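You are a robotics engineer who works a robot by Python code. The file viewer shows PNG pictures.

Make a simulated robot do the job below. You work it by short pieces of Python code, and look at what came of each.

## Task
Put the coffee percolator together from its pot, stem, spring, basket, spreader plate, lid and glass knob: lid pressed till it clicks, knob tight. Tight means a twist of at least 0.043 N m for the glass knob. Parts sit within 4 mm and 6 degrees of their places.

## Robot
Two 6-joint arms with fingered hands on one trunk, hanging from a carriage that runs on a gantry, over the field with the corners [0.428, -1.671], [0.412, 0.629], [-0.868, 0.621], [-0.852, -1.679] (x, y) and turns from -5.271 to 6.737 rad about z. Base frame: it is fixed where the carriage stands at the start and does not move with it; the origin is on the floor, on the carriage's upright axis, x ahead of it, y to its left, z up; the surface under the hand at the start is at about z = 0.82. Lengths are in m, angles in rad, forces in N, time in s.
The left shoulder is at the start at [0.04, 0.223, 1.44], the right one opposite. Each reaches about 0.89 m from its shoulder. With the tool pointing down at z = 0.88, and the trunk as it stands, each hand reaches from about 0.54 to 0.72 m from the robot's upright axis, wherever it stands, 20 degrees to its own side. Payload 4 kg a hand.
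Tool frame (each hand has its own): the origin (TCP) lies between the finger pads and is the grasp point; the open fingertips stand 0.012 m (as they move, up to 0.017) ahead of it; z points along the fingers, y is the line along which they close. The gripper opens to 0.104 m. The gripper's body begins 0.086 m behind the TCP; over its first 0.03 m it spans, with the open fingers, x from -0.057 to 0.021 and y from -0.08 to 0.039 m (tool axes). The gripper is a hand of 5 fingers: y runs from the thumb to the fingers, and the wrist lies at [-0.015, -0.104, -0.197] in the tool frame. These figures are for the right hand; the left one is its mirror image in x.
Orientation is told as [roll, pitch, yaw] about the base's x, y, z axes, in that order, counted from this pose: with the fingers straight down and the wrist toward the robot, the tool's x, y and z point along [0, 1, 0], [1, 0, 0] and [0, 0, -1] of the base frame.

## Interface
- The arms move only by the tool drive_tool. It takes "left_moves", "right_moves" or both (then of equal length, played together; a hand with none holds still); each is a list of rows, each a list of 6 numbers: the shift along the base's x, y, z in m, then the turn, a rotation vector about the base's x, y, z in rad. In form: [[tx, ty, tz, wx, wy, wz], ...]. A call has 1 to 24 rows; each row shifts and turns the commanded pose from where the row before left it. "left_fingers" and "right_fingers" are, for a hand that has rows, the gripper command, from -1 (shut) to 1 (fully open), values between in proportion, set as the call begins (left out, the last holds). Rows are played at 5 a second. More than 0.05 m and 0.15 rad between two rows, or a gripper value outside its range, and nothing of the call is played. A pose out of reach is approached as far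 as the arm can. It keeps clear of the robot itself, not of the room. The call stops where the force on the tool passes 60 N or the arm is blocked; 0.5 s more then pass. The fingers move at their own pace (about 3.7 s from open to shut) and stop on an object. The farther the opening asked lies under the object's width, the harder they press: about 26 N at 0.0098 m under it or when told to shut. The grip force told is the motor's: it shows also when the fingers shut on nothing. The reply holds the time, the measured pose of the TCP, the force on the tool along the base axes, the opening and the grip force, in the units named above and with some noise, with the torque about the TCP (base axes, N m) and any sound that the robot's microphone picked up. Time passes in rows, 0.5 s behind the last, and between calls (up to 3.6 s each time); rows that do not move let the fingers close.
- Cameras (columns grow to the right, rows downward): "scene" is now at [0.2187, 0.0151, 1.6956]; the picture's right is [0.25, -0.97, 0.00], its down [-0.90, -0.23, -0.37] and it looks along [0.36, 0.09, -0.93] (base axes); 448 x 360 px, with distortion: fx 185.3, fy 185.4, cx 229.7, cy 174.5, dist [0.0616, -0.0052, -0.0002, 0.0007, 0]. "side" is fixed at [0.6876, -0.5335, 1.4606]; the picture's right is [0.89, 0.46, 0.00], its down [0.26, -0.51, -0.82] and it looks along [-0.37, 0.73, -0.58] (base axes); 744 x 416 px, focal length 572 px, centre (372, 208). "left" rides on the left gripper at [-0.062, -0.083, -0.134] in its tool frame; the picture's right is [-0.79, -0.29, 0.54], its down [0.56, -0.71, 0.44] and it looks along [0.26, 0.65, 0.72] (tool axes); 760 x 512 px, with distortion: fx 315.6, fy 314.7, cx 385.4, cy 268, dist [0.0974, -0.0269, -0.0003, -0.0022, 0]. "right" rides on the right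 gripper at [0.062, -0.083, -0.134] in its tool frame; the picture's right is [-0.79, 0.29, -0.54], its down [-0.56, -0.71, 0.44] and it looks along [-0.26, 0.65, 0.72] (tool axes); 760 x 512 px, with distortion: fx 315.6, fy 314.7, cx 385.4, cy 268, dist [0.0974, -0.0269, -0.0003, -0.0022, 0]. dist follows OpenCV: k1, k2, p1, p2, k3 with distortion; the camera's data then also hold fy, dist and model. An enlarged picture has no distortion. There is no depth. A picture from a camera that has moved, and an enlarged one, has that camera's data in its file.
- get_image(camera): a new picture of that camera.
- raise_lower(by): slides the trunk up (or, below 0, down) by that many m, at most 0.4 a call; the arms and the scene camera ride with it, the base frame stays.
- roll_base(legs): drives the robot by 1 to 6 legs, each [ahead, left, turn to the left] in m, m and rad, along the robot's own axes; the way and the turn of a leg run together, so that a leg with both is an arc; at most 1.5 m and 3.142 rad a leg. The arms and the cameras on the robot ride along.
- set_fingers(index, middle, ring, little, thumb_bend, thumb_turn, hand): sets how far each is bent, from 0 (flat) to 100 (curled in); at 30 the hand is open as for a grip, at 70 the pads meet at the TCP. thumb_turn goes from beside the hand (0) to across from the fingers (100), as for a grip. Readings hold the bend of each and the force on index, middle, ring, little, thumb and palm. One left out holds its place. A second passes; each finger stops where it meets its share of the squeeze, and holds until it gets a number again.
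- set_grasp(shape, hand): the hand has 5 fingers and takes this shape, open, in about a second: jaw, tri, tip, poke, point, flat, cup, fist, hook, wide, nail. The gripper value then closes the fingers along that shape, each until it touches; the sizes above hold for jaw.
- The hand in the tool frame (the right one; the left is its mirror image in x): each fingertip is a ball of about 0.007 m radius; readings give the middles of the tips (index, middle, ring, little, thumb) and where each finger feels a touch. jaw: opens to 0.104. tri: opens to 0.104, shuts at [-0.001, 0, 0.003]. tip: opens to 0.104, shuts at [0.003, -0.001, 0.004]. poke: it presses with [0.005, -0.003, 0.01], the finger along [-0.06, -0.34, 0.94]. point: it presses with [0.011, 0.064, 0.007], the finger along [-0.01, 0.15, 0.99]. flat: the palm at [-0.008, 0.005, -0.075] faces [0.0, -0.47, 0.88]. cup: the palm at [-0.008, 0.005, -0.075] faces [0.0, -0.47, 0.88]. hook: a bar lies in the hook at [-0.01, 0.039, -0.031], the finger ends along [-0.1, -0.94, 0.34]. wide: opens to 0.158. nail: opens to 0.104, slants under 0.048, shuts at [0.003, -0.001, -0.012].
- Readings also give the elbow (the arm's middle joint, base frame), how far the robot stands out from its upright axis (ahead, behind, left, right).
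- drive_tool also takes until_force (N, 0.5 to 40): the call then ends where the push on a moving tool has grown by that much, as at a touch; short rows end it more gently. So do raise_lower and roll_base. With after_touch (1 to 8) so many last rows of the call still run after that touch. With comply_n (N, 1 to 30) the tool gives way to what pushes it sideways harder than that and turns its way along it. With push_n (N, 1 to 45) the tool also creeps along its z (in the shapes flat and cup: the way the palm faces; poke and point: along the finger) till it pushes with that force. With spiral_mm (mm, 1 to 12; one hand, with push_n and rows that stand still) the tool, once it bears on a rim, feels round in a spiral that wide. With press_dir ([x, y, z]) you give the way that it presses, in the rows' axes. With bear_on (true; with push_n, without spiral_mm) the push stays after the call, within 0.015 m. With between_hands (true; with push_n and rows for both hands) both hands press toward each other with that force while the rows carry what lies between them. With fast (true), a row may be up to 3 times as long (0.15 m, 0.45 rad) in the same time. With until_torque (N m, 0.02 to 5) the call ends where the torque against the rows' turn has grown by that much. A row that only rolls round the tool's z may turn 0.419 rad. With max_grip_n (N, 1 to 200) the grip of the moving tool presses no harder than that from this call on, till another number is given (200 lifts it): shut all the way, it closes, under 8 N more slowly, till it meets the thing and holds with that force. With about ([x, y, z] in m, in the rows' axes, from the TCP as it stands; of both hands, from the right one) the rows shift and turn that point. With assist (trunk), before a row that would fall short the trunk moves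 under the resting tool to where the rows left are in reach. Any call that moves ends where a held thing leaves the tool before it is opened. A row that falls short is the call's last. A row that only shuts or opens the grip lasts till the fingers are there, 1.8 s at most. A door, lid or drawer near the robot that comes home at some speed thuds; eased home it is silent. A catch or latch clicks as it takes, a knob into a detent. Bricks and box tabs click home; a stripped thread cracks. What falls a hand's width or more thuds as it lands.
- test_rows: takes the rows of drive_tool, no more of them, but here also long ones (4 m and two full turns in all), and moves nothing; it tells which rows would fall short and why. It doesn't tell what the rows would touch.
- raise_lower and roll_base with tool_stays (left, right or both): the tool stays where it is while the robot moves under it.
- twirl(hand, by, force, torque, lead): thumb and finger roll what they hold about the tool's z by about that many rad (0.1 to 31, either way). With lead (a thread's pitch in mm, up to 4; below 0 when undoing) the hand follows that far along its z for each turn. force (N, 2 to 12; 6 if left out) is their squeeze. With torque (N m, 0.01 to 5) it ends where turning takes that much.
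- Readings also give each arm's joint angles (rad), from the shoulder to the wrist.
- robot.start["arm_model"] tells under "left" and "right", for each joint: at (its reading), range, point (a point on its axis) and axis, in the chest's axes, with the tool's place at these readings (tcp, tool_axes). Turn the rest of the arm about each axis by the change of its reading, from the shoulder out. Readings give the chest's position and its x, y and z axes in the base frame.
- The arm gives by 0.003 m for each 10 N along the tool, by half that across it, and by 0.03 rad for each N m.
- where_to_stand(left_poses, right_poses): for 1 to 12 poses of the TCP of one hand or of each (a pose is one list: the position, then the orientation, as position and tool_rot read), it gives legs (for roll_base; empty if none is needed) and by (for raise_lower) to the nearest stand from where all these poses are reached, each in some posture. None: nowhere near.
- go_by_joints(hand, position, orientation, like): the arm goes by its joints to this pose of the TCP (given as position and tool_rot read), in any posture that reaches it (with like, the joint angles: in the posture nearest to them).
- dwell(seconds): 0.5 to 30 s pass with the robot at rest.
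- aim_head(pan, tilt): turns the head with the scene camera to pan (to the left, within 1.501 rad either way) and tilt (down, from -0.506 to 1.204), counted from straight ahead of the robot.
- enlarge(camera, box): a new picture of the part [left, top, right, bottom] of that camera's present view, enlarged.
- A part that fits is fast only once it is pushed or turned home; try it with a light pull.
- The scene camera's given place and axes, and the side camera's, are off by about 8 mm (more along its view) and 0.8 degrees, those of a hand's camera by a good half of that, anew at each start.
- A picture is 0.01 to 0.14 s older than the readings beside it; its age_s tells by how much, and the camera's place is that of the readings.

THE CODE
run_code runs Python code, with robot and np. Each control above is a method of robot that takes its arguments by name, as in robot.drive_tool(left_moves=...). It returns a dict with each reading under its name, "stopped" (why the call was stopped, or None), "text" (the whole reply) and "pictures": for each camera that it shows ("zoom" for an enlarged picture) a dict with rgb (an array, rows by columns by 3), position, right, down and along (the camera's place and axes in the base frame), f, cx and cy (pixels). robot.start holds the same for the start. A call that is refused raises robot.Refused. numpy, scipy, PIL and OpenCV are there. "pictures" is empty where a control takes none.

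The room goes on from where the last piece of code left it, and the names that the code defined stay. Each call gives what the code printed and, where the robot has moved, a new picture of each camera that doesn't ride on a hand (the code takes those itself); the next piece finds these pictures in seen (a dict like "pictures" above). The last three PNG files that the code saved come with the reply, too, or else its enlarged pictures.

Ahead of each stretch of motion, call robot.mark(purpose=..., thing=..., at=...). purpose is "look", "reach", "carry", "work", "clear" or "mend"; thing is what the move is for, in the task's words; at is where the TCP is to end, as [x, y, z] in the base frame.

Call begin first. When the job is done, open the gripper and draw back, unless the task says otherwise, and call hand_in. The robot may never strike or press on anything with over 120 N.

Request:
begin()

```text
The code runs in /workdir/runs/start0.
time_s: 0.0
left_position: [0.559, 0.275, 1.12]
left_tool_rot: [-0.002, -0.001, 0.0]
left_force: [0.4, 0.3, 0.2]
left_moment: [-0.02, 0.01, 0.01]
left_opening: 0.1037
left_grasp_force: 0.1
left_shape: jaw
left_bend: [30.0, 30.0, 30.0, 30.0, 30.0, 98.0]
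left_finger forces: [0.0, 0.0, 0.0, 0.0, 0.0, 0.0]
left_fingertips: [[-0.011, 0.0581, 0.0033], [0.0102, 0.0591, 0.0039], [0.0313, 0.0591, -0.0005], [0.055, 0.0556, -0.0176], [0.0009, -0.059, 0.0027]]
left_joint angles: [0.401, 0.016, 0.0, 1.894, 0.016, -1.649, 0.005]
left_elbow: [0.2024, 0.2297, 1.1358]
right_position: [0.4749, -0.1936, 1.182]
right_tool_rot: [0.005, 0.0, 0.003]
right_force: [-0.1, -0.5, 0.1]
right_moment: [0.02, 0.0, -0.03]
right_opening: 0.1037
right_grasp_force: 0.0
right_shape: jaw
right_bend: [30.0, 30.0, 30.0, 30.0, 30.0, 98.0]
right_finger forces: [0.0, 0.1, 0.0, 0.0, 0.0, 0.1]
right_fingertips: [[0.0109, 0.0585, 0.0026], [-0.0087, 0.0581, 0.0039], [-0.0307, 0.0592, -0.0003], [-0.0549, 0.0549, -0.0184], [-0.0001, -0.059, 0.0024]]
right_joint angles: [0.377, 0.267, 0.0, 2.218, -2.861, 1.925, -2.969]
right_elbow: [0.1883, -0.313, 1.144]
trunk travel left (down, up): [-0.693, 0.107]
robot x, y, heading: [-0.0005, 0.0007, -0.0]
stands out: [0.635, 0.094, 0.338, 0.376]
chest position: [-0.0009, 0.0002, 1.4384]
chest axes: [[1.0, 0.0, 0.0], [0.0, 1.0, 0.0], [0.0, 0.0, 1.0]]
head pan, tilt: [0.253, 1.189]
at 0 s; pictures: scene, side
```

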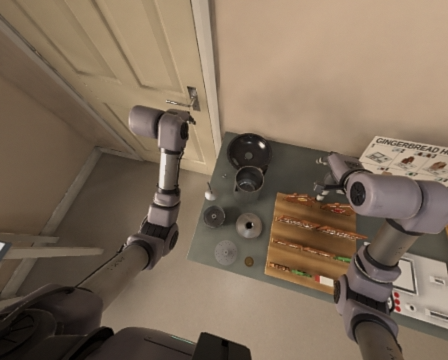

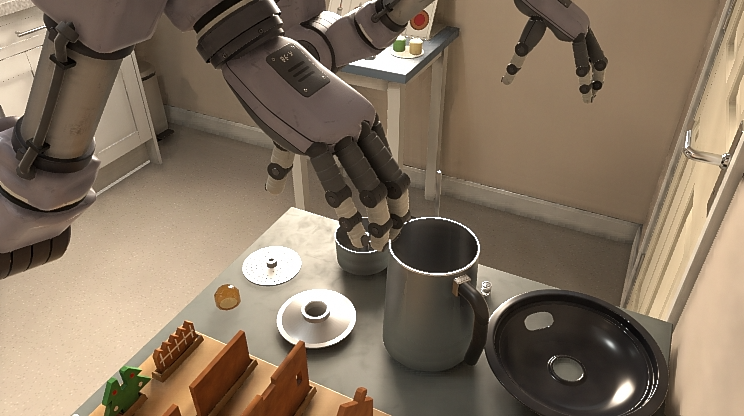

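```python
from PIL import Image
import cv2, json
print(robot.start.keys())
print(robot.start['arm_model'])
def save(p,name):
    Image.fromarray(np.asarray(p['rgb']).astype(np.uint8)).save(name)
z1=robot.enlarge(camera='scene',box=[180,125,300,275])['pictures']['zoom']; save(z1,'z1.png')
z2=robot.enlarge(camera='side',box=[200,150,520,400])['pictures']['zoom']; save(z2,'z2.png')
for z in (z1,z2):
    print({k:(v if k!='rgb' else np.shape(v)) for k,v in z.items()})
for k,z in robot.start['pictures'].items():
    print(k,{k:(v if k!='rgb' else np.shape(v)) for k,v in z.items()})
```

```text
dict_keys(['stopped', 'text', 'time_s', 'left_position', 'left_tool_rot', 'left_force', 'left_moment', 'left_opening', 'left_grasp_force', 'left_shape', 'left_bend', 'left_finger forces', 'left_fingertips', 'left_joint angles', 'left_elbow', 'right_position', 'right_tool_rot', 'right_force', 'right_moment', 'right_opening', 'right_grasp_force', 'right_shape', 'right_bend', 'right_finger forces', 'right_fingertips', 'right_joint angles', 'right_elbow', 'trunk travel left (down, up)', 'robot x, y, heading', 'stands out', 'chest position', 'chest axes', 'head pan, tilt', 'pictures', 'arm_model'])
{'left': {'at': [0.40177, 0.01641, 0.0, 1.89298, 0.01606, -1.64881, 0.00576], 'range': [[-1.15192, 2.96706], [-0.40143, 2.56563], [0.0, 0.0], [0.03491, 2.51327], [-2.86234, 2.86234], [-2.00713, 2.00713], [-3.00197, 3.00197]], 'point': [[0.04, 0.1524, 0.0], [0.04, 0.223, 0.0], [0.0804, 0.2247, -0.095], [0.2024, 0.2286, -0.3048], [0.2965, 0.2286, -0.262], [0.4541, 0.2901, -0.1227], [0.4872, 0.2901, -0.1666]], 'axis': [[0.0, -1.0, 0.0], [0.9204, 0.0, 0.3911], [0.0, 0.0, 0.0], [0.0064, -0.9999, -0.0151], [-0.7492, 0.0052, -0.6624], [-0.0043, -1.0, -0.003], [-0.6019, 0.0001, 0.7986]], 'slides': [False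, False, False, False, False, False, False], 'tcp': [0.5586, 0.275, -0.32], 'tool_axes': [[-0.0003, 1.0, -0.0004], [1.0, 0.0003, 0.0001], [0.0001, -0.0004, -1.0]]}, 'right': {'at': [0.37751, 0.26791, 0.0, 2.21762, -2.86007, 1.9258, -2.96828], 'range': [[-1.15192, 2.96706], [-0.40143, 2.56563], [0.0, 0.0], [0.03491, 2.51327], [-2.86234, 2.86234], [-2.00713, 2.00713], [-3.00197, 3.00197]], 'point': [[0.04, -0.1523, 0.0], [0.04, -0.223, 0.0], [0.0767, -0.2503, -0.0925], [0.1905, -0.3141, -0.2973], [0.2682, -0.3047, -0.2298], [0.3701, -0.2096, -0.0607], [0.4033, -0.2092, -0.1046]], 'axis': [[0.0, -1.0, 0.0], [-0.9296, 0.0, -0.3687], [0.0, 0.0, 0.0], [-0.0976, -0.9643, 0.246], [0.5275, 0.1595, 0.8345], [-0.1408, 0.9851, -0.0993], [0.6022, 0.0056, -0.7983]], 'slides': [False, False, False, False, False, False, False], 'tcp': [0.4746, -0.1933, -0.2578], 'tool_axes': [[-0.0031, 1.0, 0.0046], [1.0, 0.0031, 0.0005], [0.0005, 0.0046, -1.0]]}}
{'position': array([0.2187, 0.0151, 1.6956]), 'right': array([ 0.2502, -0.9682,  0.    ]), 'down': array([-0.8984, -0.2321, -0.3729]), 'along': array([ 0.361 ,  0.0933, -0.9279]), 'f': 448.7, 'cx': 199.6, 'cy': 119.2, 'age_s': 0.019, 'rgb': (358, 448, 3)}
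{'position': array([ 0.6876, -0.5335,  1.4606]), 'right': array([0.8894, 0.4571, 0.    ]), 'down': array([ 0.2637, -0.5131, -0.8168]), 'along': array([-0.3733,  0.7265, -0.5769]), 'f': 950.9, 'cx': 392.0, 'cy': 96.5, 'age_s': 0.025, 'rgb': (416, 744, 3)}
scene {'position': array([0.2187, 0.0151, 1.6956]), 'right': array([ 0.2502, -0.9682,  0.    ]), 'down': array([-0.8984, -0.2321, -0.3729]), 'along': array([ 0.361 ,  0.0933, -0.9279]), 'f': 185.3, 'cx': 229.7, 'cy': 174.5, 'fy': 185.4, 'dist': array([ 0.0616, -0.0052, -0.0002,  0.0007,  0.    ]), 'model': 'radial', 'age_s': 0.019, 'rgb': (360, 448, 3)}
right {'position': array([ 0.3913, -0.1312,  1.3145]), 'right': array([ 0.2924, -0.7904,  0.5383]), 'down': array([-0.704 , -0.5589, -0.4382]), 'along': array([ 0.6474, -0.2508, -0.7198]), 'f': 315.6, 'cx': 385.4, 'cy': 268.0, 'fy': 314.7, 'dist': array([ 0.0974, -0.0269, -0.0003, -0.0022,  0.    ]), 'model': 'radial', 'age_s': 0.018, 'rgb': (512, 760, 3)}
left {'position': array([0.4756, 0.2154, 1.2544]), 'right': array([-0.2874, -0.7894, -0.5424]), 'down': array([-0.7062,  0.5572, -0.4369]), 'along': array([ 0.6471,  0.2576, -0.7176]), 'f': 315.6, 'cx': 385.4, 'cy': 268.0, 'fy': 314.7, 'dist': array([ 0.0974, -0.0269, -0.0003, -0.0022,  0.    ]), 'model': 'radial', 'age_s': 0.043, 'rgb': (512, 760, 3)}
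side {'position': array([ 0.6876, -0.5335,  1.4606]), 'right': array([0.8894, 0.4571, 0.    ]), 'down': array([ 0.2637, -0.5131, -0.8168]), 'along': array([-0.3733,  0.7265, -0.5769]), 'f': 571.5, 'cx': 372.0, 'cy': 208.0, 'age_s': 0.025, 'rgb': (416, 744, 3)}
at 0 s; pictures: z1.png, z2.png
```

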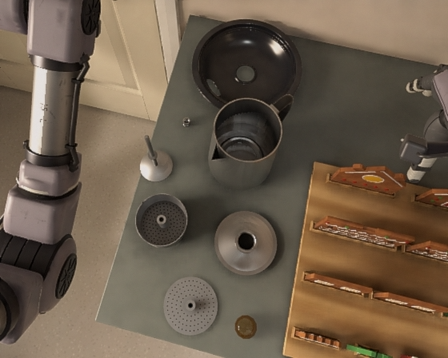

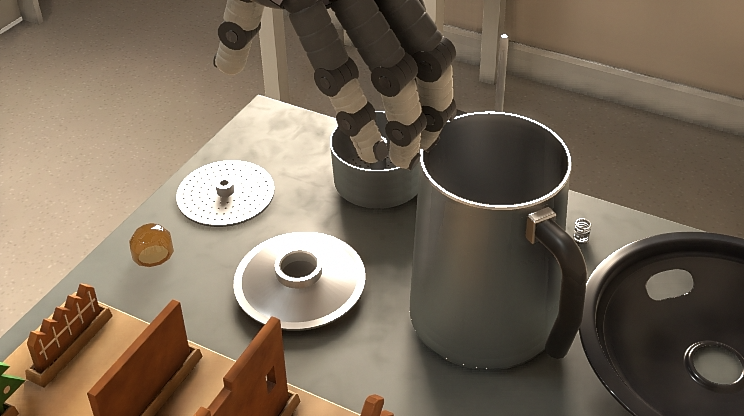

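```python
def zoom(cam,box,name=None):
    z=robot.enlarge(camera=cam,box=box)['pictures']['zoom']
    if name: save(z,name)
    return z
a=zoom('side',[200,235,310,320],'a.png')
b=zoom('side',[265,280,385,355],'b.png')
c=zoom('side',[420,160,540,310],'c.png')
```

```text
at 0 s; pictures: a.png, b.png, c.png
```

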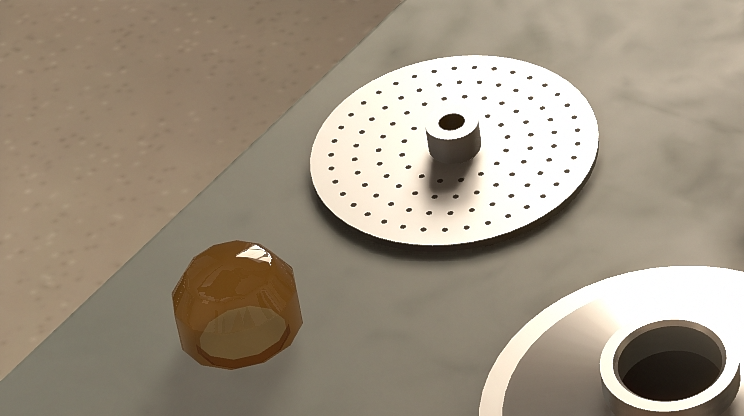

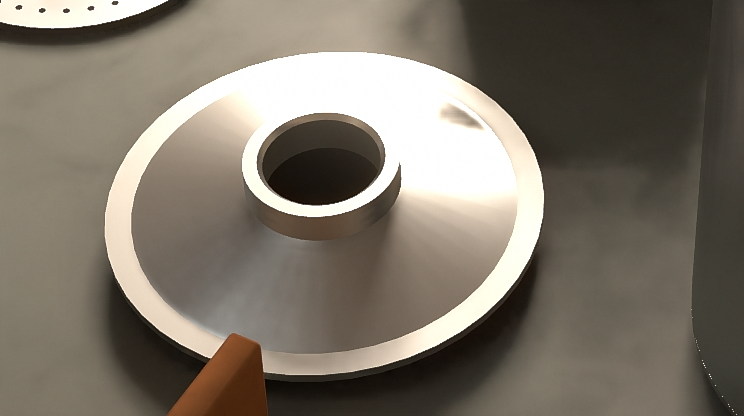

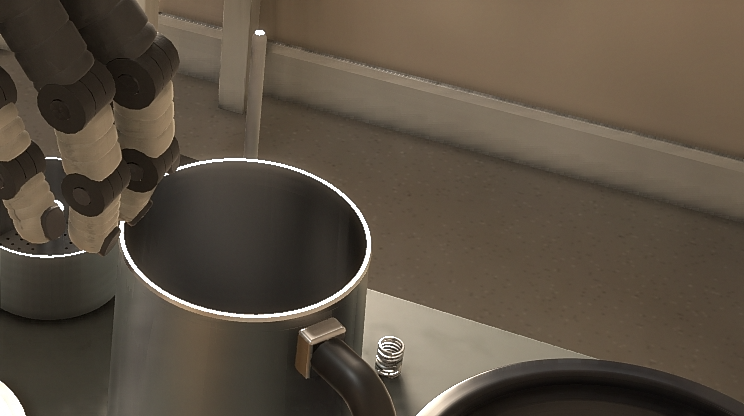

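```python
def up(p,name,s=2):
    im=Image.fromarray(np.asarray(p['rgb']).astype(np.uint8)); im.resize((im.width*s,im.height*s),Image.BICUBIC).save(name)
d=zoom('scene',[195,205,270,275]); up(d,'d.png')
e=zoom('scene',[195,155,270,215]); up(e,'e.png')
r0=robot.get_image(camera='right')['pictures']['right'];l0=robot.get_image(camera='left')['pictures']['left']
Image.fromarray(np.vstack([r0['rgb'],l0['rgb']]).astype(np.uint8)).save('f.png')
```

```text
at 0 s; pictures: d.png, e.png, f.png
```

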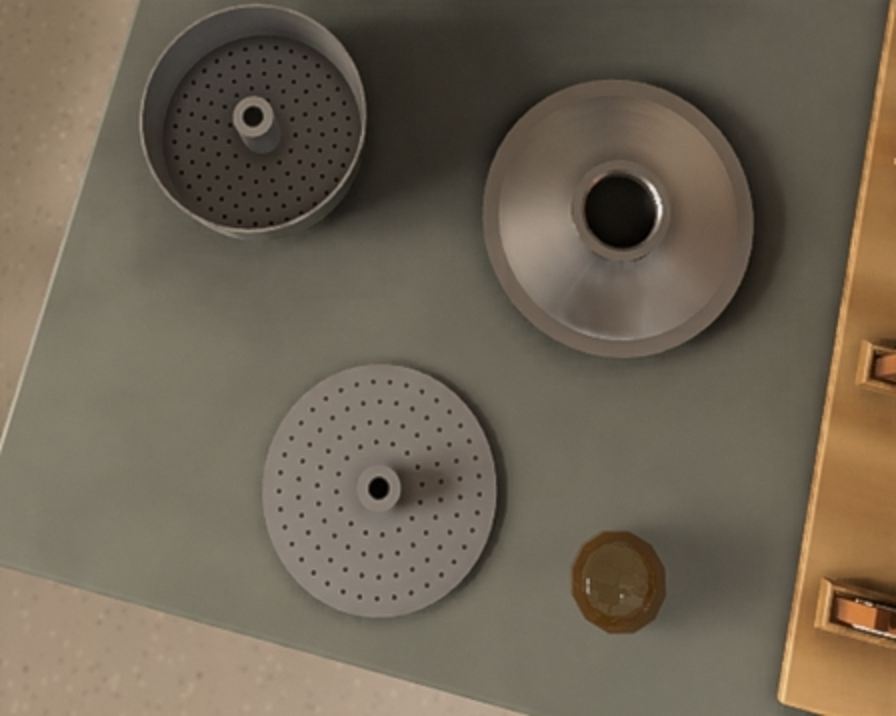

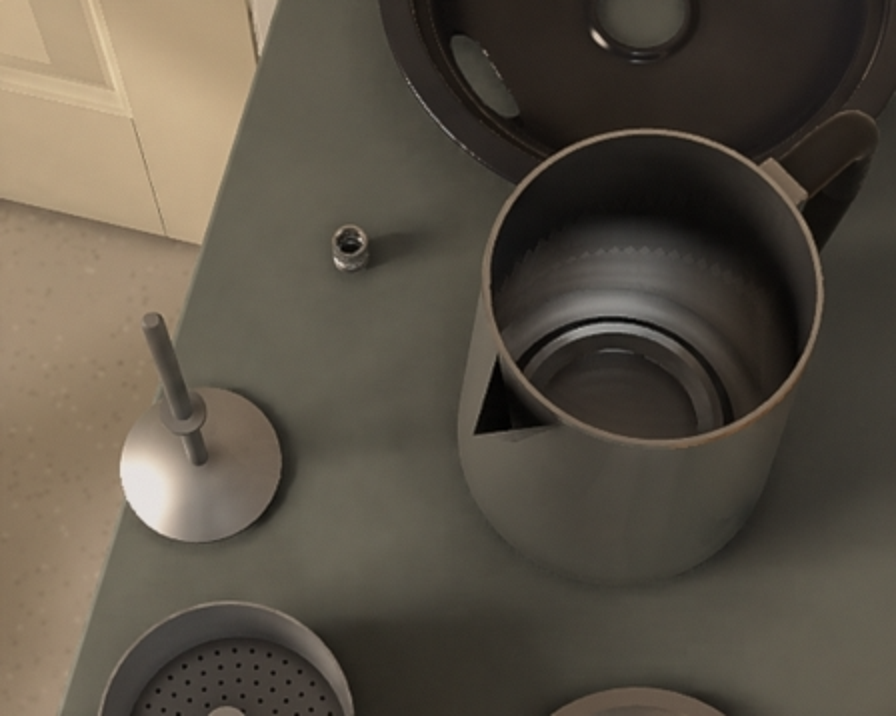

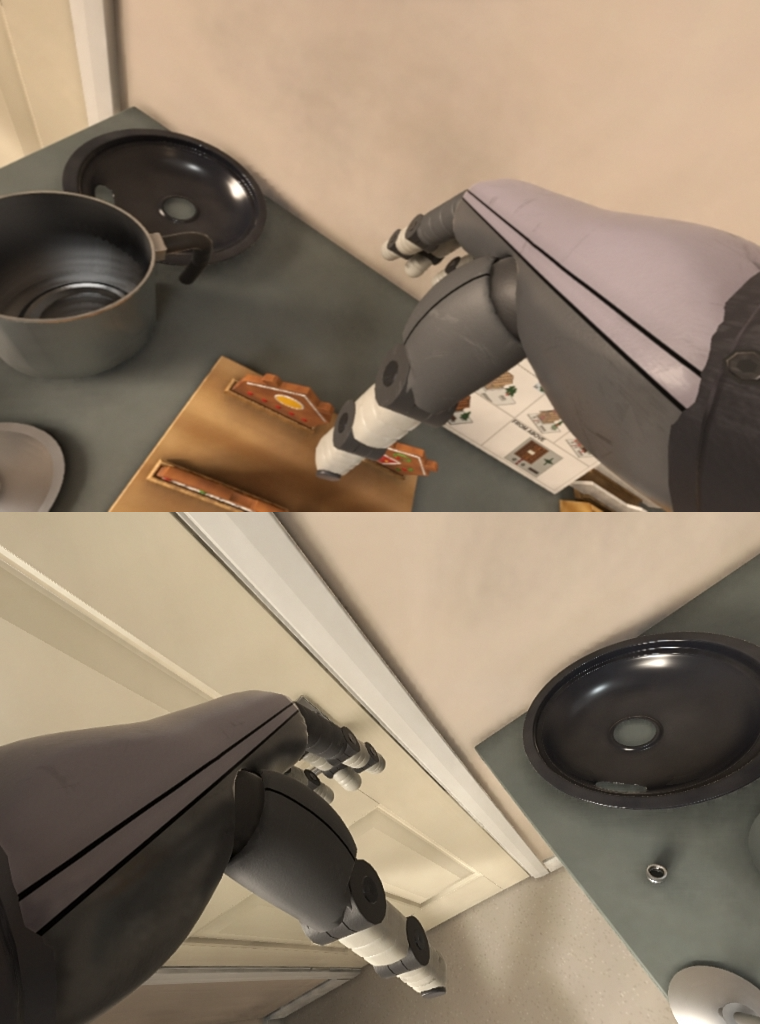

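```python
from scipy.spatial.transform import Rotation as Rot
from scipy.optimize import least_squares
np.set_printoptions(precision=4,suppress=True,linewidth=150)
def camR(p): return np.array([p['right'],p['down'],p['along']]).T
def ray(p,u,v):
    fy=p.get('fy',p['f'])
    if 'dist' in p:
        K=np.array([[p['f'],0,p['cx']],[0,fy,p['cy']],[0,0,1.]])
        x,y=cv2.undistortPoints(np.array([[[u,v]]],float),K,np.array(p['dist']))[0,0]
    else: x,y=(u-p['cx'])/p['f'],(v-p['cy'])/fy
    d=camR(p)@np.array([x,y,1.]); return np.array(p['position']),d/np.linalg.norm(d)
def proj(p,X):
    X=np.atleast_2d(X); c=(X-np.array(p['position']))@camR(p)
    x,y=c[:,0]/c[:,2],c[:,1]/c[:,2]
    if 'dist' in p:
        k1,k2,p1,p2,k3=p['dist']; r2=x*x+y*y; s=1+k1*r2+k2*r2**2
        x,y=x*s+2*p1*x*y+p2*(r2+2*x*x),y*s+p1*(r2+2*y*y)+2*p2*x*y
    return np.c_[p['f']*x+p['cx'],p.get('fy',p['f'])*y+p['cy']]
def onz(p,u,v,z):
    o,d=ray(p,u,v); return o+d*(z-o[2])/d[2]
def tri(obs):
    A=np.zeros((3,3));b=np.zeros(3);R=[ray(*o) for o in obs]
    for o,d in R:
        M=np.eye(3)-np.outer(d,d);A+=M;b+=M@o
    X=np.linalg.solve(A,b)
    return X,[round(float(np.linalg.norm(np.cross(X-o,d))),4) for o,d in R]
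print('plate hub',tri([(a,452,122),(d,378/2,488/2)]))
print('lid neck',tri([(b,321,160),(d,621/2,209/2)]))
print('knob',tri([(a,237,303),(d,618/2,582/2)]))
print('stem top',tri([(c,260,32),(e,152/2,319/2)]))
print('spring top',tri([(c,390,343),(e,350/2,240/2)]),tri([(c,390,343),(e,350/2,240/2),(l0,657,871-512)]))
print('pot rim',tri([(c,246,238),(e,653/2,288/2)]))
print('table corner',tri([(z2,258,95),(z1,96,320)]))
print('table corner far',tri([(l0,475,745-512),(z1,189,15),(r0,134,107)]))
for p in (a,b,c,d,e): print(p['f'])
s1=zoom('scene',[198,176,222,204]); up(s1,'a.png')
s2=zoom('side',[470,272,505,305]); up(s2,'b.png',1)
s3=zoom('left',[620,330,760,512]); up(s3,'c.png',1)
print(s1['f'],s2['f'],s3['f'])
```

```text
plate hub (array([0.2075, 0.0305, 0.8458]), [0.0031, 0.0031])
lid neck (array([ 0.3379, -0.0404,  0.8563]), [0.0033, 0.0033])
knob (array([ 0.1978, -0.0708,  0.8449]), [0.0029, 0.0029])
stem top (array([0.4392, 0.163 , 1.0081]), [0.0045, 0.0045])
spring top (array([0.5419, 0.1276, 0.8526]), [0.0051, 0.0051]) (array([0.5435, 0.1345, 0.8452]), [0.004, 0.0091, 0.006])
pot rim (array([0.4951, 0.0056, 0.9988]), [0.0049, 0.0049])
table corner (array([0.1434, 0.1844, 0.8354]), [0.003, 0.003])
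table corner far (array([0.8096, 0.1978, 0.8198]), [0.0062, 0.0063, 0.0022])
2796.9
3169.8
1584.9
971.4
1109.0
2378.7 7204.1 941.5
at 0 s; pictures: a.png, b.png, c.png
```

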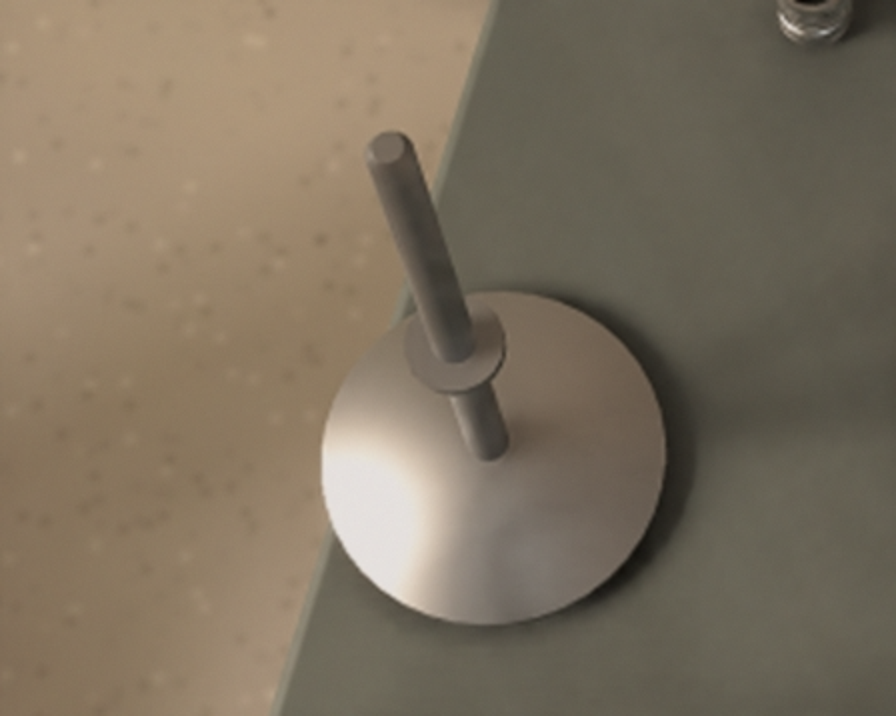

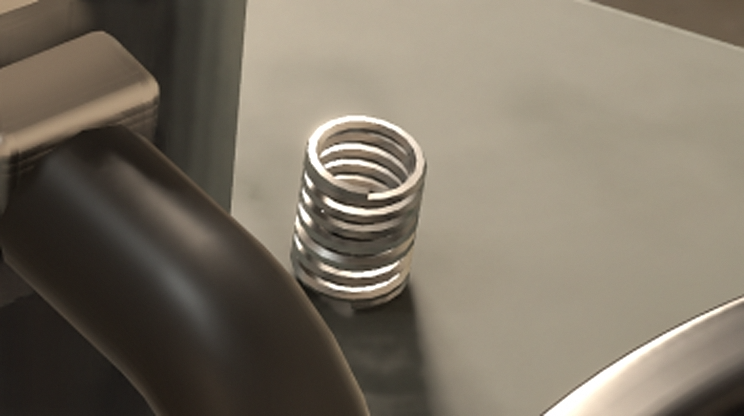

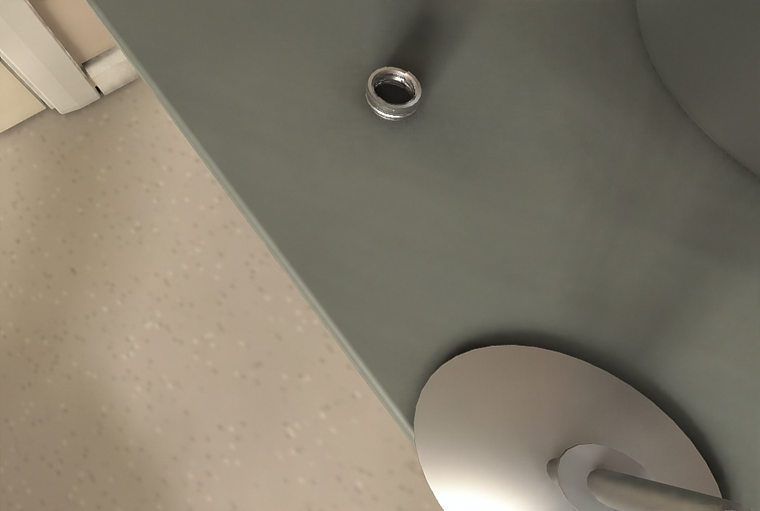

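```python
AM=robot.start['arm_model']
R0=np.array([[0,1,0],[1,0,0],[0,0,-1.]]).T
def toolR(rpy): return Rot.from_euler('xyz',rpy).as_matrix()@R0
def fk(h,q,full=False):
    m=AM[h]; R=np.eye(3); t=np.zeros(3); pts=[]
    for i in range(7):
        ax=np.array(m['axis'][i]); p=np.array(m['point'][i]); pts.append(R@p+t)
        if np.linalg.norm(ax)<.5: continue
        Ri=cv2.Rodrigues(ax/np.linalg.norm(ax)*(q[i]-m['at'][i]))[0]
        t=t+R@(p-Ri@p); R=R@Ri
    P=R@np.array(m['tcp'])+t; Rt=R@np.array(m['tool_axes']).T
    return (P,Rt,pts) if full else (P,Rt)
idx=[0,1,3,4,5,6]
def ik(h,P,Rt,q0=None):
    m=AM[h]; q0=np.array(m['at'] if q0 is None else q0,float); rg=np.array(m['range'])[idx]
    def f(x):
        q=np.zeros(7);q[idx]=x;p,R=fk(h,q)
        return np.r_[p-P,0.3*cv2.Rodrigues(R@Rt.T)[0].ravel()]
    s=least_squares(f,np.clip(q0[idx],rg[:,0]+1e-3,rg[:,1]-1e-3),bounds=(rg[:,0],rg[:,1]),max_nfev=40)
    q=np.zeros(7);q[idx]=s.x
    return q,np.linalg.norm(s.fun),np.min(np.r_[s.x-rg[:,0],rg[:,1]-s.x])
import time; t0=time.time()
for dz in (-0.6,-0.5,-0.4,-0.3):
    print('dz',dz)
    for y in (0.3,0.15,0.0,-0.1):
        row=[]
        for x in (0.2,0.3,0.4,0.5,0.6,0.7):
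            ok=[yaw for yaw in (-1.6,-1.2,-0.8,-0.4,0,0.4,0.8) if ik('left',np.array([x,y,dz]),toolR([0,0,yaw]))[1]<1e-3]
            row.append(f"{x}:{(min(ok),max(ok)) if ok else '-'}")
        print(' y',y,row)
print(time.time()-t0)
```

```text
dz -0.6
 y 0.3 ['0.2:(-1.6, 0.8)', '0.3:(-1.6, 0.8)', '0.4:(-1.6, 0.8)', '0.5:(-1.6, 0.8)', '0.6:(-0.8, 0.8)', '0.7:-']
 y 0.15 ['0.2:(-1.6, -0.4)', '0.3:(-1.6, -0.4)', '0.4:(-1.6, 0)', '0.5:(-1.6, 0.8)', '0.6:(-0.8, 0.8)', '0.7:-']
 y 0.0 ['0.2:-', '0.3:-', '0.4:(-1.6, -1.6)', '0.5:(-1.6, -1.2)', '0.6:(-0.8, -0.4)', '0.7:-']
 y -0.1 ['0.2:-', '0.3:-', '0.4:-', '0.5:-', '0.6:-', '0.7:-']
dz -0.5
 y 0.3 ['0.2:(-1.6, 0.8)', '0.3:(-1.6, 0.8)', '0.4:(-1.6, 0.8)', '0.5:(-1.6, 0.8)', '0.6:(-1.2, 0.8)', '0.7:(-0.4, 0.8)']
 y 0.15 ['0.2:(-1.6, -0.8)', '0.3:(-1.6, -0.8)', '0.4:(-1.6, -0.4)', '0.5:(-1.6, 0)', '0.6:(-1.6, 0.8)', '0.7:(-0.4, 0.4)']
 y 0.0 ['0.2:-', '0.3:-', '0.4:-', '0.5:(-1.6, -1.6)', '0.6:(-1.6, -0.8)', '0.7:-']
 y -0.1 ['0.2:-', '0.3:-', '0.4:-', '0.5:-', '0.6:-', '0.7:-']
dz -0.4
 y 0.3 ['0.2:-', '0.3:(-1.6, 0.8)', '0.4:(-1.6, 0.8)', '0.5:(-1.6, 0.8)', '0.6:(-1.6, 0.8)', '0.7:(-0.8, 0.8)']
 y 0.15 ['0.2:-', '0.3:(-1.2, -0.8)', '0.4:(-1.2, -0.8)', '0.5:(-1.6, -0.4)', '0.6:(-1.6, 0.4)', '0.7:(-0.8, 0.8)']
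 y 0.0 ['0.2:-', '0.3:-', '0.4:-', '0.5:-', '0.6:(-1.6, -1.2)', '0.7:(-0.8, -0.4)']
 y -0.1 ['0.2:-', '0.3:-', '0.4:-', '0.5:-', '0.6:-', '0.7:-']
dz -0.3
 y 0.3 ['0.2:-', '0.3:-', '0.4:(-1.6, 0.8)', '0.5:(-1.2, 0.8)', '0.6:(-1.2, 0.8)', '0.7:(-0.8, 0.8)']
 y 0.15 ['0.2:-', '0.3:-', '0.4:-', '0.5:(-0.8, -0.4)', '0.6:(-1.2, 0)', '0.7:(-1.2, 0.8)']
 y 0.0 ['0.2:-', '0.3:-', '0.4:-', '0.5:-', '0.6:(-1.6, -1.2)', '0.7:(-1.2, -0.8)']
 y -0.1 ['0.2:-', '0.3:-', '0.4:-', '0.5:-', '0.6:-', '0.7:-']
16.566860914230347
at 0 s; pictures: none, as the robot has not moved
```

```python
def Rz(a): return Rot.from_euler('z',a).as_matrix()
keys=[('stem',[.44,.165,1.0]),('stemup',[.44,.165,1.2]),('potup',[.495,.008,1.2]),('pot',[.495,.008,.98]),('spring',[.543,.132,.84]),('basket',[.34,.13,.87]),('plate',[.207,.03,.84]),('lid',[.338,-.04,.85]),('knob',[.198,-.07,.85]),('mid',[.33,-.03,1.06])]
def evalstand(bx,by,hd,dz,yaws=None,verbose=False):
    out=[]
    for n,P in keys:
        yaw=(yaws or {}).get(n,0.)
        Pr=Rz(-hd)@(np.array(P)-[bx,by,1.44+dz])
        q,err,mg=ik('left',Pr,toolR([0,0,yaw-hd]))
        out.append(mg if err<1e-3 else -err)
        if verbose: print(n,q,round(err,4),round(mg,2))
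    return np.array(out)
Y={'knob':-0.5,'lid':-0.3,'plate':-0.2,'mid':-0.3}
for st in [(-.08,-.25,0,0),(-.05,-.28,0,-.03),(-.05,-.15,-.3,-.03),(-.1,-.1,-.4,-.03),(-.12,0,-.6,-.03),(-.15,-.05,-.5,-.05),(-.1,-.2,-.2,-.05)]:
    print(st,np.round(evalstand(*st,yaws=Y),2))
g=zoom('scene',[300,110,448,360]); up(g,'a.png')
```

```text
(-0.08, -0.25, 0, 0) [0.77 0.35 0.17 0.37 0.59 0.74 0.52 0.31 0.25 0.21]
(-0.05, -0.28, 0, -0.03) [0.65 0.39 0.03 0.46 0.67 0.67 0.45 0.41 0.35 0.05]
(-0.05, -0.15, -0.3, -0.03) [ 0.33 -0.06 -0.02  0.44  0.75  0.49  0.25  0.2  -0.01 -0.01]
(-0.1, -0.1, -0.4, -0.03) [ 0.37 -0.04 -0.01  0.47  0.75  0.53  0.17  0.21 -0.02  0.03]
(-0.12, 0, -0.6, -0.03) [ 0.32 -0.04 -0.01  0.49  0.77  0.52  0.    0.16 -0.05 -0.01]
(-0.15, -0.05, -0.5, -0.05) [ 0.41 -0.03 -0.    0.53  0.78  0.52  0.14  0.24 -0.02  0.12]
(-0.1, -0.2, -0.2, -0.05) [ 0.52 -0.01 -0.    0.5   0.74  0.56  0.39  0.34  0.14  0.05]
at 0 s; pictures: a.png
```

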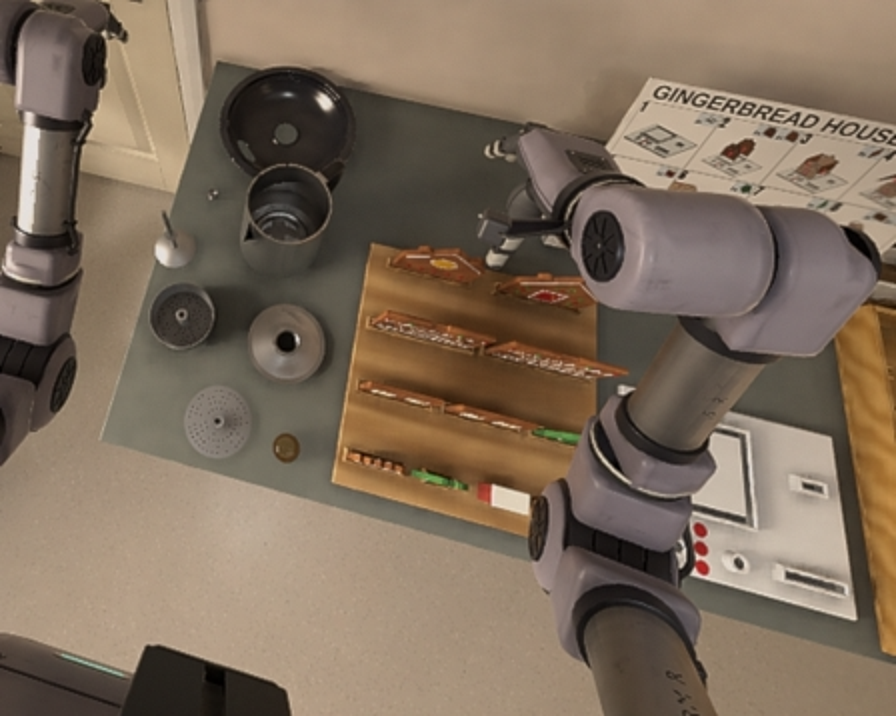

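```python
from PIL import ImageDraw
SZ={'scene':(448,360),'side':(744,416),'left':(760,512),'right':(760,512)}
def full(cam):
    p=robot.get_image(camera=cam)['pictures'][cam]; p['cam']=cam; return p
def zat(cam,X,w,p=None):
    p=p or full(cam); X=np.array(X,float)
    pts=X+w*np.array([[1,0,0],[-1,0,0],[0,1,0],[0,-1,0],[0,0,.5],[0,0,-.5],[.7,.7,0],[-.7,.7,0],[.7,-.7,0],[-.7,-.7,0]])
    uv=proj(p,pts); W,H=SZ[cam]
    l,t=np.maximum(uv.min(0),0); r,b_=np.minimum(uv.max(0),[W,H])
    z=robot.enlarge(camera=cam,box=[int(l),int(t),int(np.ceil(r)),int(np.ceil(b_))])['pictures']['zoom']; z['cam']=cam
    return z
def tile(ps,name,marks=None):
    # 2 columns, cells 760x512 ; scene is not scaled
    n=len(ps); im=Image.new('RGB',(760*min(2,n),512*((n+1)//2)))
    for i,p in enumerate(ps):
        t=Image.fromarray(np.asarray(p['rgb']).astype(np.uint8))
        if marks is not None:
            dr=ImageDraw.Draw(t)
            for u,v in marks[i]: dr.ellipse([u-1,v-1,u+1,v+1],fill=(0,255,0))
        im.paste(t,(760*(i%2),512*(i//2)))
    im.save(name)
F0={c_:full(c_) for c_ in SZ}
Z={}
Z['pot']=[zat(c_,[.495,.005,.998],.08,F0[c_]) for c_ in ('side','right','scene')]
Z['dish']=[zat(c_,tri([(F0['side'],566,369),(F0['left'],636,221),(F0['right'],179,209)])[0],.04,F0[c_]) for c_ in ('side','right','left','scene')]
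Z['corner']=[zat(c_,[.8096,.1978,.82],.07,F0[c_]) for c_ in ('side','right','left','scene')]
tile(Z['pot'],'a.png');tile(Z['dish'],'b.png');tile(Z['corner'],'c.png')
```

```text
at 0 s; pictures: a.png, b.png, c.png
```

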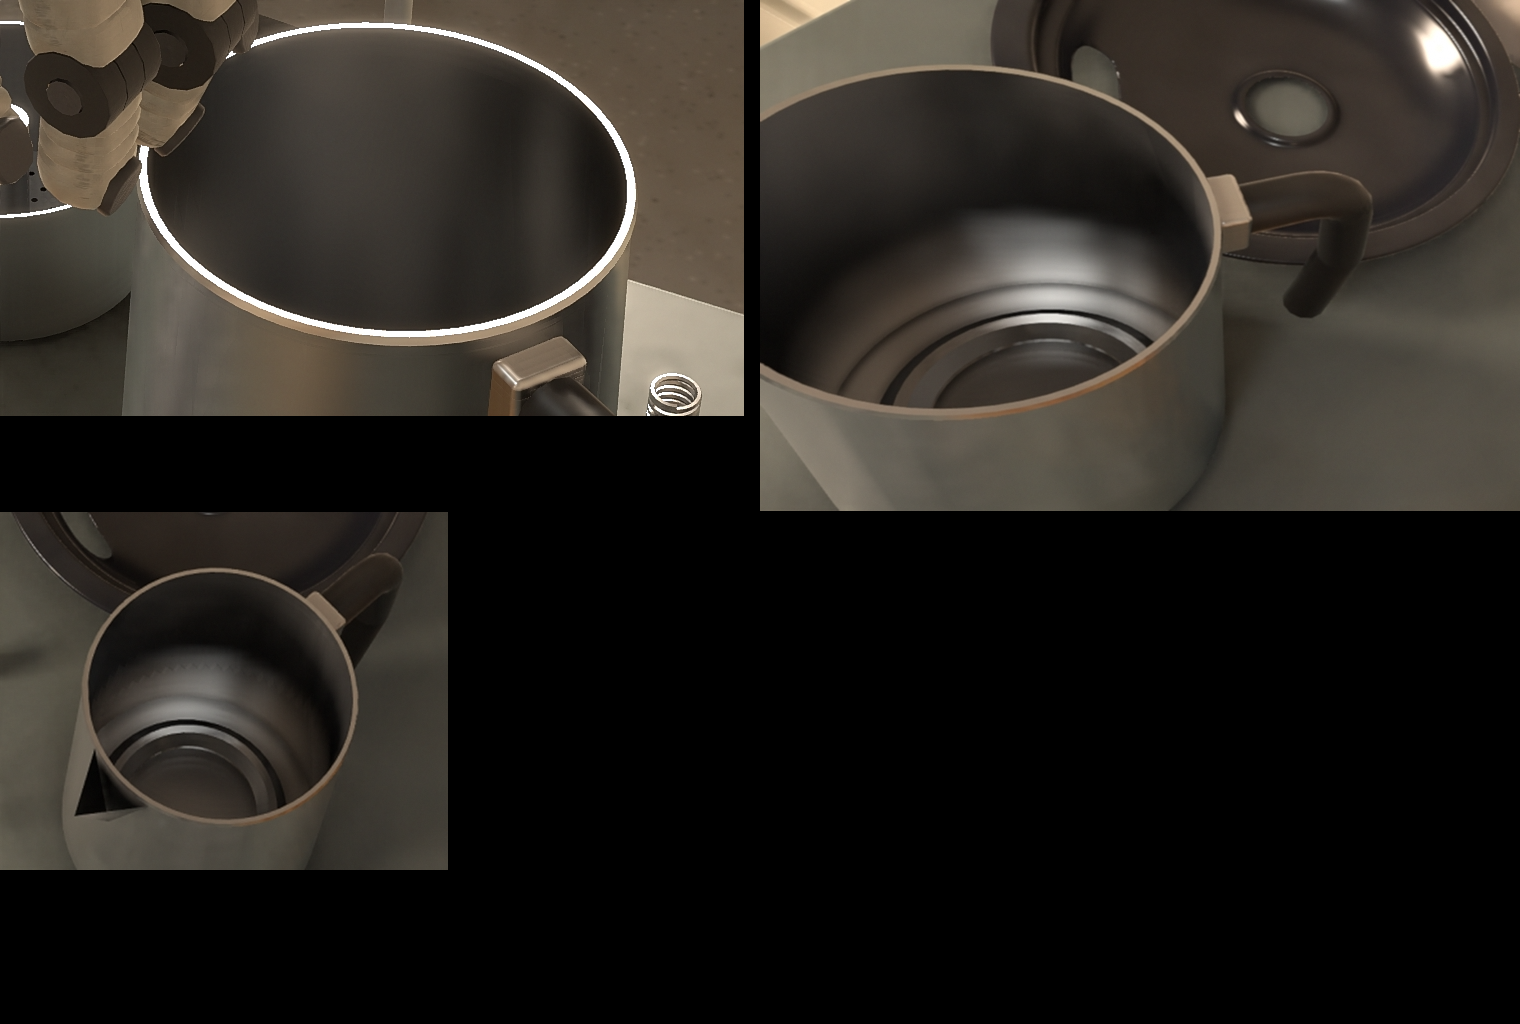

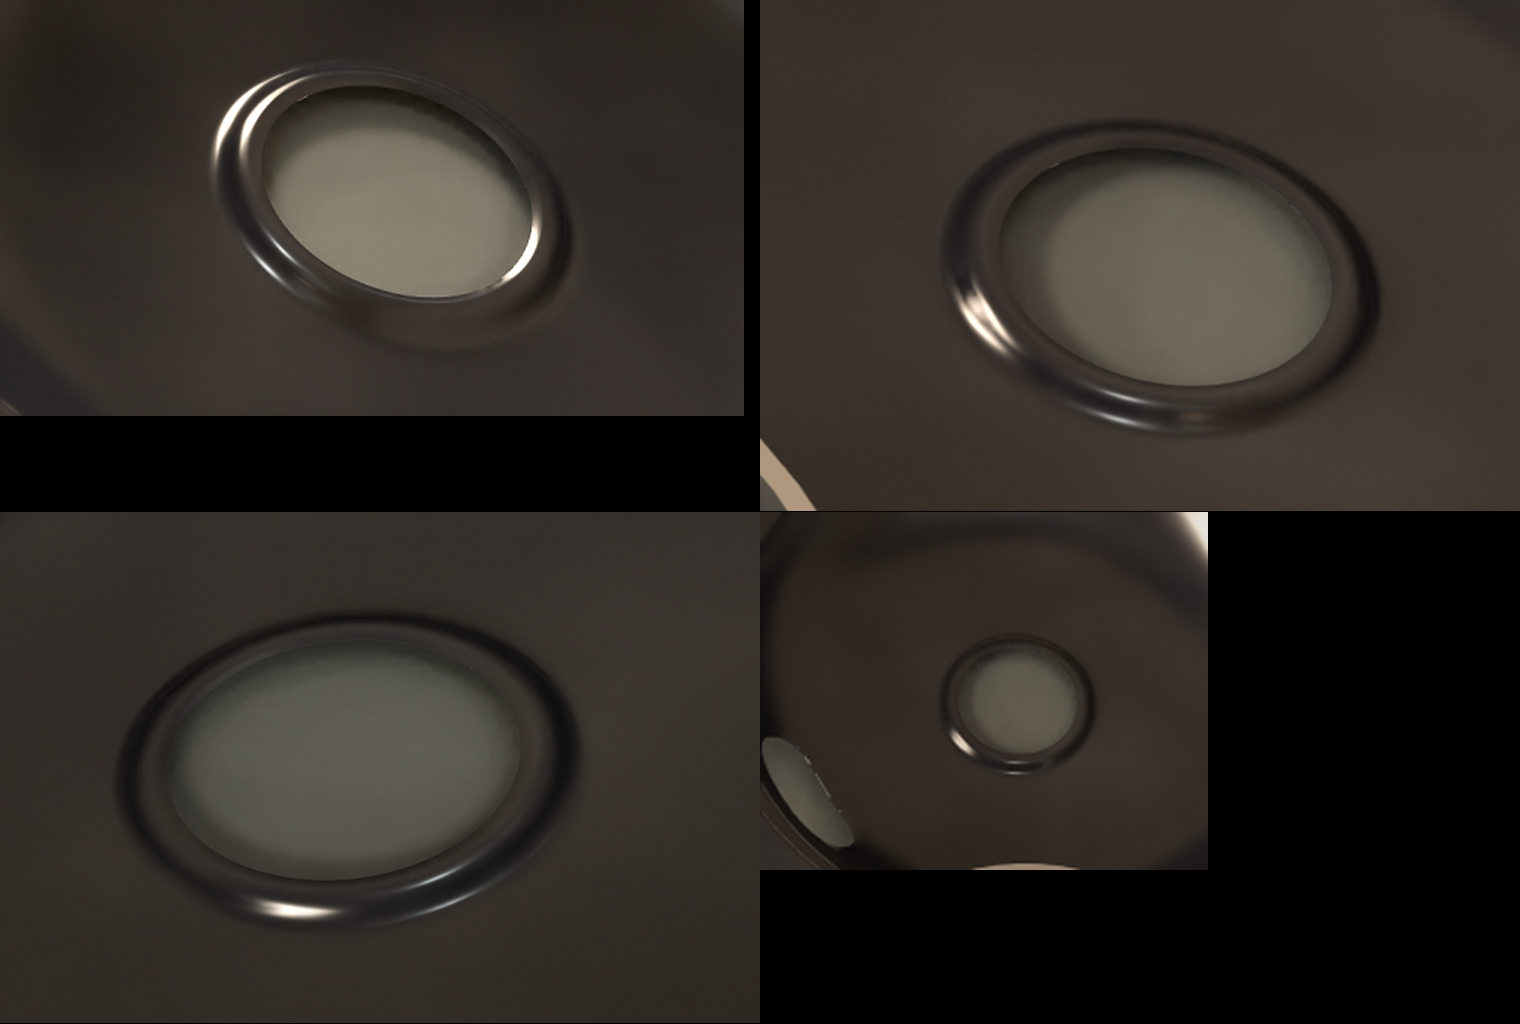

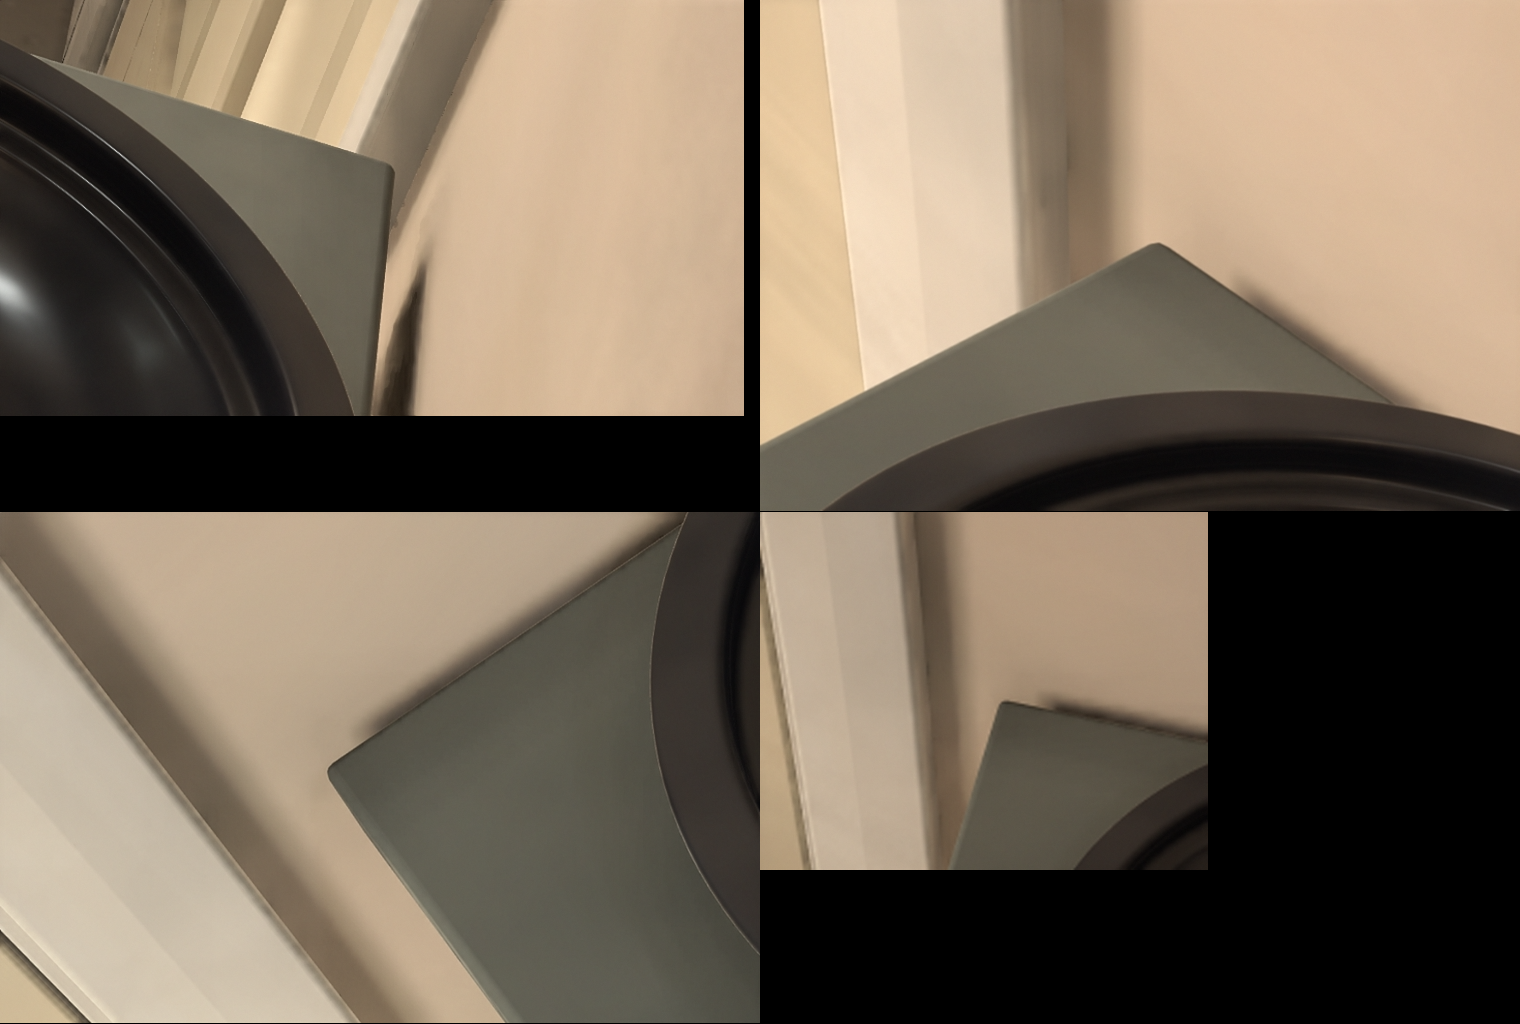

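```python
from scipy.ndimage import map_coordinates, gaussian_filter
for p,n in ((a,'side'),(b,'side'),(c,'side'),(z2,'side'),(s2,'side'),(d,'scene'),(e,'scene'),(z1,'scene'),(s1,'scene'),(g,'scene'),(s3,'left'),(l0,'left'),(r0,'right')): p['cam']=n
for p in (l0,s3,F0['left'],Z['dish'][2],Z['corner'][2]): print(p['position'],p['along'],p['right'])
def circ(C,r,n=120,a0=0,a1=2*np.pi):
    t=np.linspace(a0,a1,n,endpoint=False); return np.array(C)+r*np.c_[np.cos(t),np.sin(t),0*t]
def fitc(p,uv,z):
    P=np.array([onz(p,u,v,z) for u,v in uv])[:,:2]
    s=least_squares(lambda x:np.linalg.norm(P-x[:2],axis=1)-x[2],np.r_[P.mean(0),P.std(0).sum()*.7],loss='soft_l1',f_scale=1e-4)
    return np.r_[s.x[:2],z],s.x[2],s.fun
def edge(p,uv,z,mode='edge',w=4,keep=1.0,mask=None,sig=1.0):
    img=np.asarray(p['rgb']).astype(float); img=np.stack([gaussian_filter(img[...,k],sig) for k in range(3)],-1)
    C,r,_=fitc(p,uv,z); H,W=img.shape[:2]
    for it in range(2):
        q=proj(p,circ(C,r)); tg=np.roll(q,-1,0)-np.roll(q,1,0); n=np.c_[tg[:,1],-tg[:,0]]; n/=np.linalg.norm(n,axis=1)[:,None]
        n*=np.sign(np.sum(n*(q-q.mean(0)),1))[:,None]
        s=np.arange(-w,w+.01,.25); out=[]
        for qi,ni in zip(q,n):
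            if not(w+1<qi[0]<W-w-2 and w+1<qi[1]<H-w-2): continue
            if mask is not None and not mask(*qi): continue
            L=qi+s[:,None]*ni; v=np.stack([map_coordinates(img[...,k],[L[:,1],L[:,0]],order=1) for k in range(3)],-1)
            v=gaussian_filter(v,(2,0),mode='nearest'); gr=np.gradient(v,axis=0)
            sc={'edge':np.linalg.norm(gr,axis=1),'ridge':v.sum(1),'in':-gr.sum(1),'out':gr.sum(1)}[mode]
            k=np.argmax(sc)
            if 1<k<len(s)-2: out.append(L[k])
        out=np.array(out); C,r,res=fitc(p,out,z)
        px=np.linalg.norm(C-p['position'])/p['f']; out=out[abs(res)<keep*px]
    return out
OBS=[]
def addp(p,ax,zn,u,v,s=1.): OBS.append(dict(p=p,ax=ax,z=zn,r=None,uv=np.array([[u,v]],float),s=s))
def addc(p,ax,zn,uv,s=1.): OBS.append(dict(p=p,ax=ax,z=zn,r='r_'+zn,uv=np.array(uv,float),s=s))
E1=edge(Z['pot'][0],[(380,26),(631,190),(400,334),(145,175),(560,302),(220,280)],.998,'ridge',6,sig=2.)
E2=edge(Z['pot'][1],[(190,67),(457,230),(190,412),(20,378),(20,113),(380,358)],.998,'ridge',6,sig=2.)
E3=edge(Z['pot'][2],[(215,58),(355,188),(225,310),(85,180)],.998,'ridge',4,sig=1.5)
E4=edge(a,[(311,170),(470,55),(598,135),(440,245)],.835,'in',4)
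E5=edge(d,[(131.5,245),(190,182),(248,245),(190,308)],.835,'in',3)
E6=edge(b,[(105,220),(335,52),(544,205),(310,375)],.84,'in',4)
E7=edge(d,[(241.5,108),(308,40),(376.5,110),(310,178)],.84,'edge',3)
E8=edge(s1,[(161,230),(247,146),(333,226),(245,312)],.83,'edge',3)
E9=edge(s3,[(414,425),(510,345),(650,398),(720,495),(436,500)],.83,'edge',4)
tile([Z['pot'][0],Z['pot'][1],Z['pot'][2],a],'a.png',[E1,E2,E3,E4]);tile([d,b,s1,s3],'b.png',[np.r_[E5,E7],E6,E8,E9])
```

```text
[0.4756 0.2154 1.2544] [ 0.6471  0.2576 -0.7176] [-0.2874 -0.7894 -0.5424]
[0.4756 0.2154 1.2544] [ 0.6471  0.2576 -0.7176] [-0.2874 -0.7894 -0.5424]
[0.4756 0.2154 1.2544] [ 0.6471  0.2576 -0.7176] [-0.2874 -0.7894 -0.5424]
[0.4756 0.2154 1.2544] [ 0.6471  0.2576 -0.7176] [-0.2874 -0.7894 -0.5424]
[0.4756 0.2154 1.2544] [ 0.6471  0.2576 -0.7176] [-0.2874 -0.7894 -0.5424]
at 0 s; pictures: a.png, b.png
```

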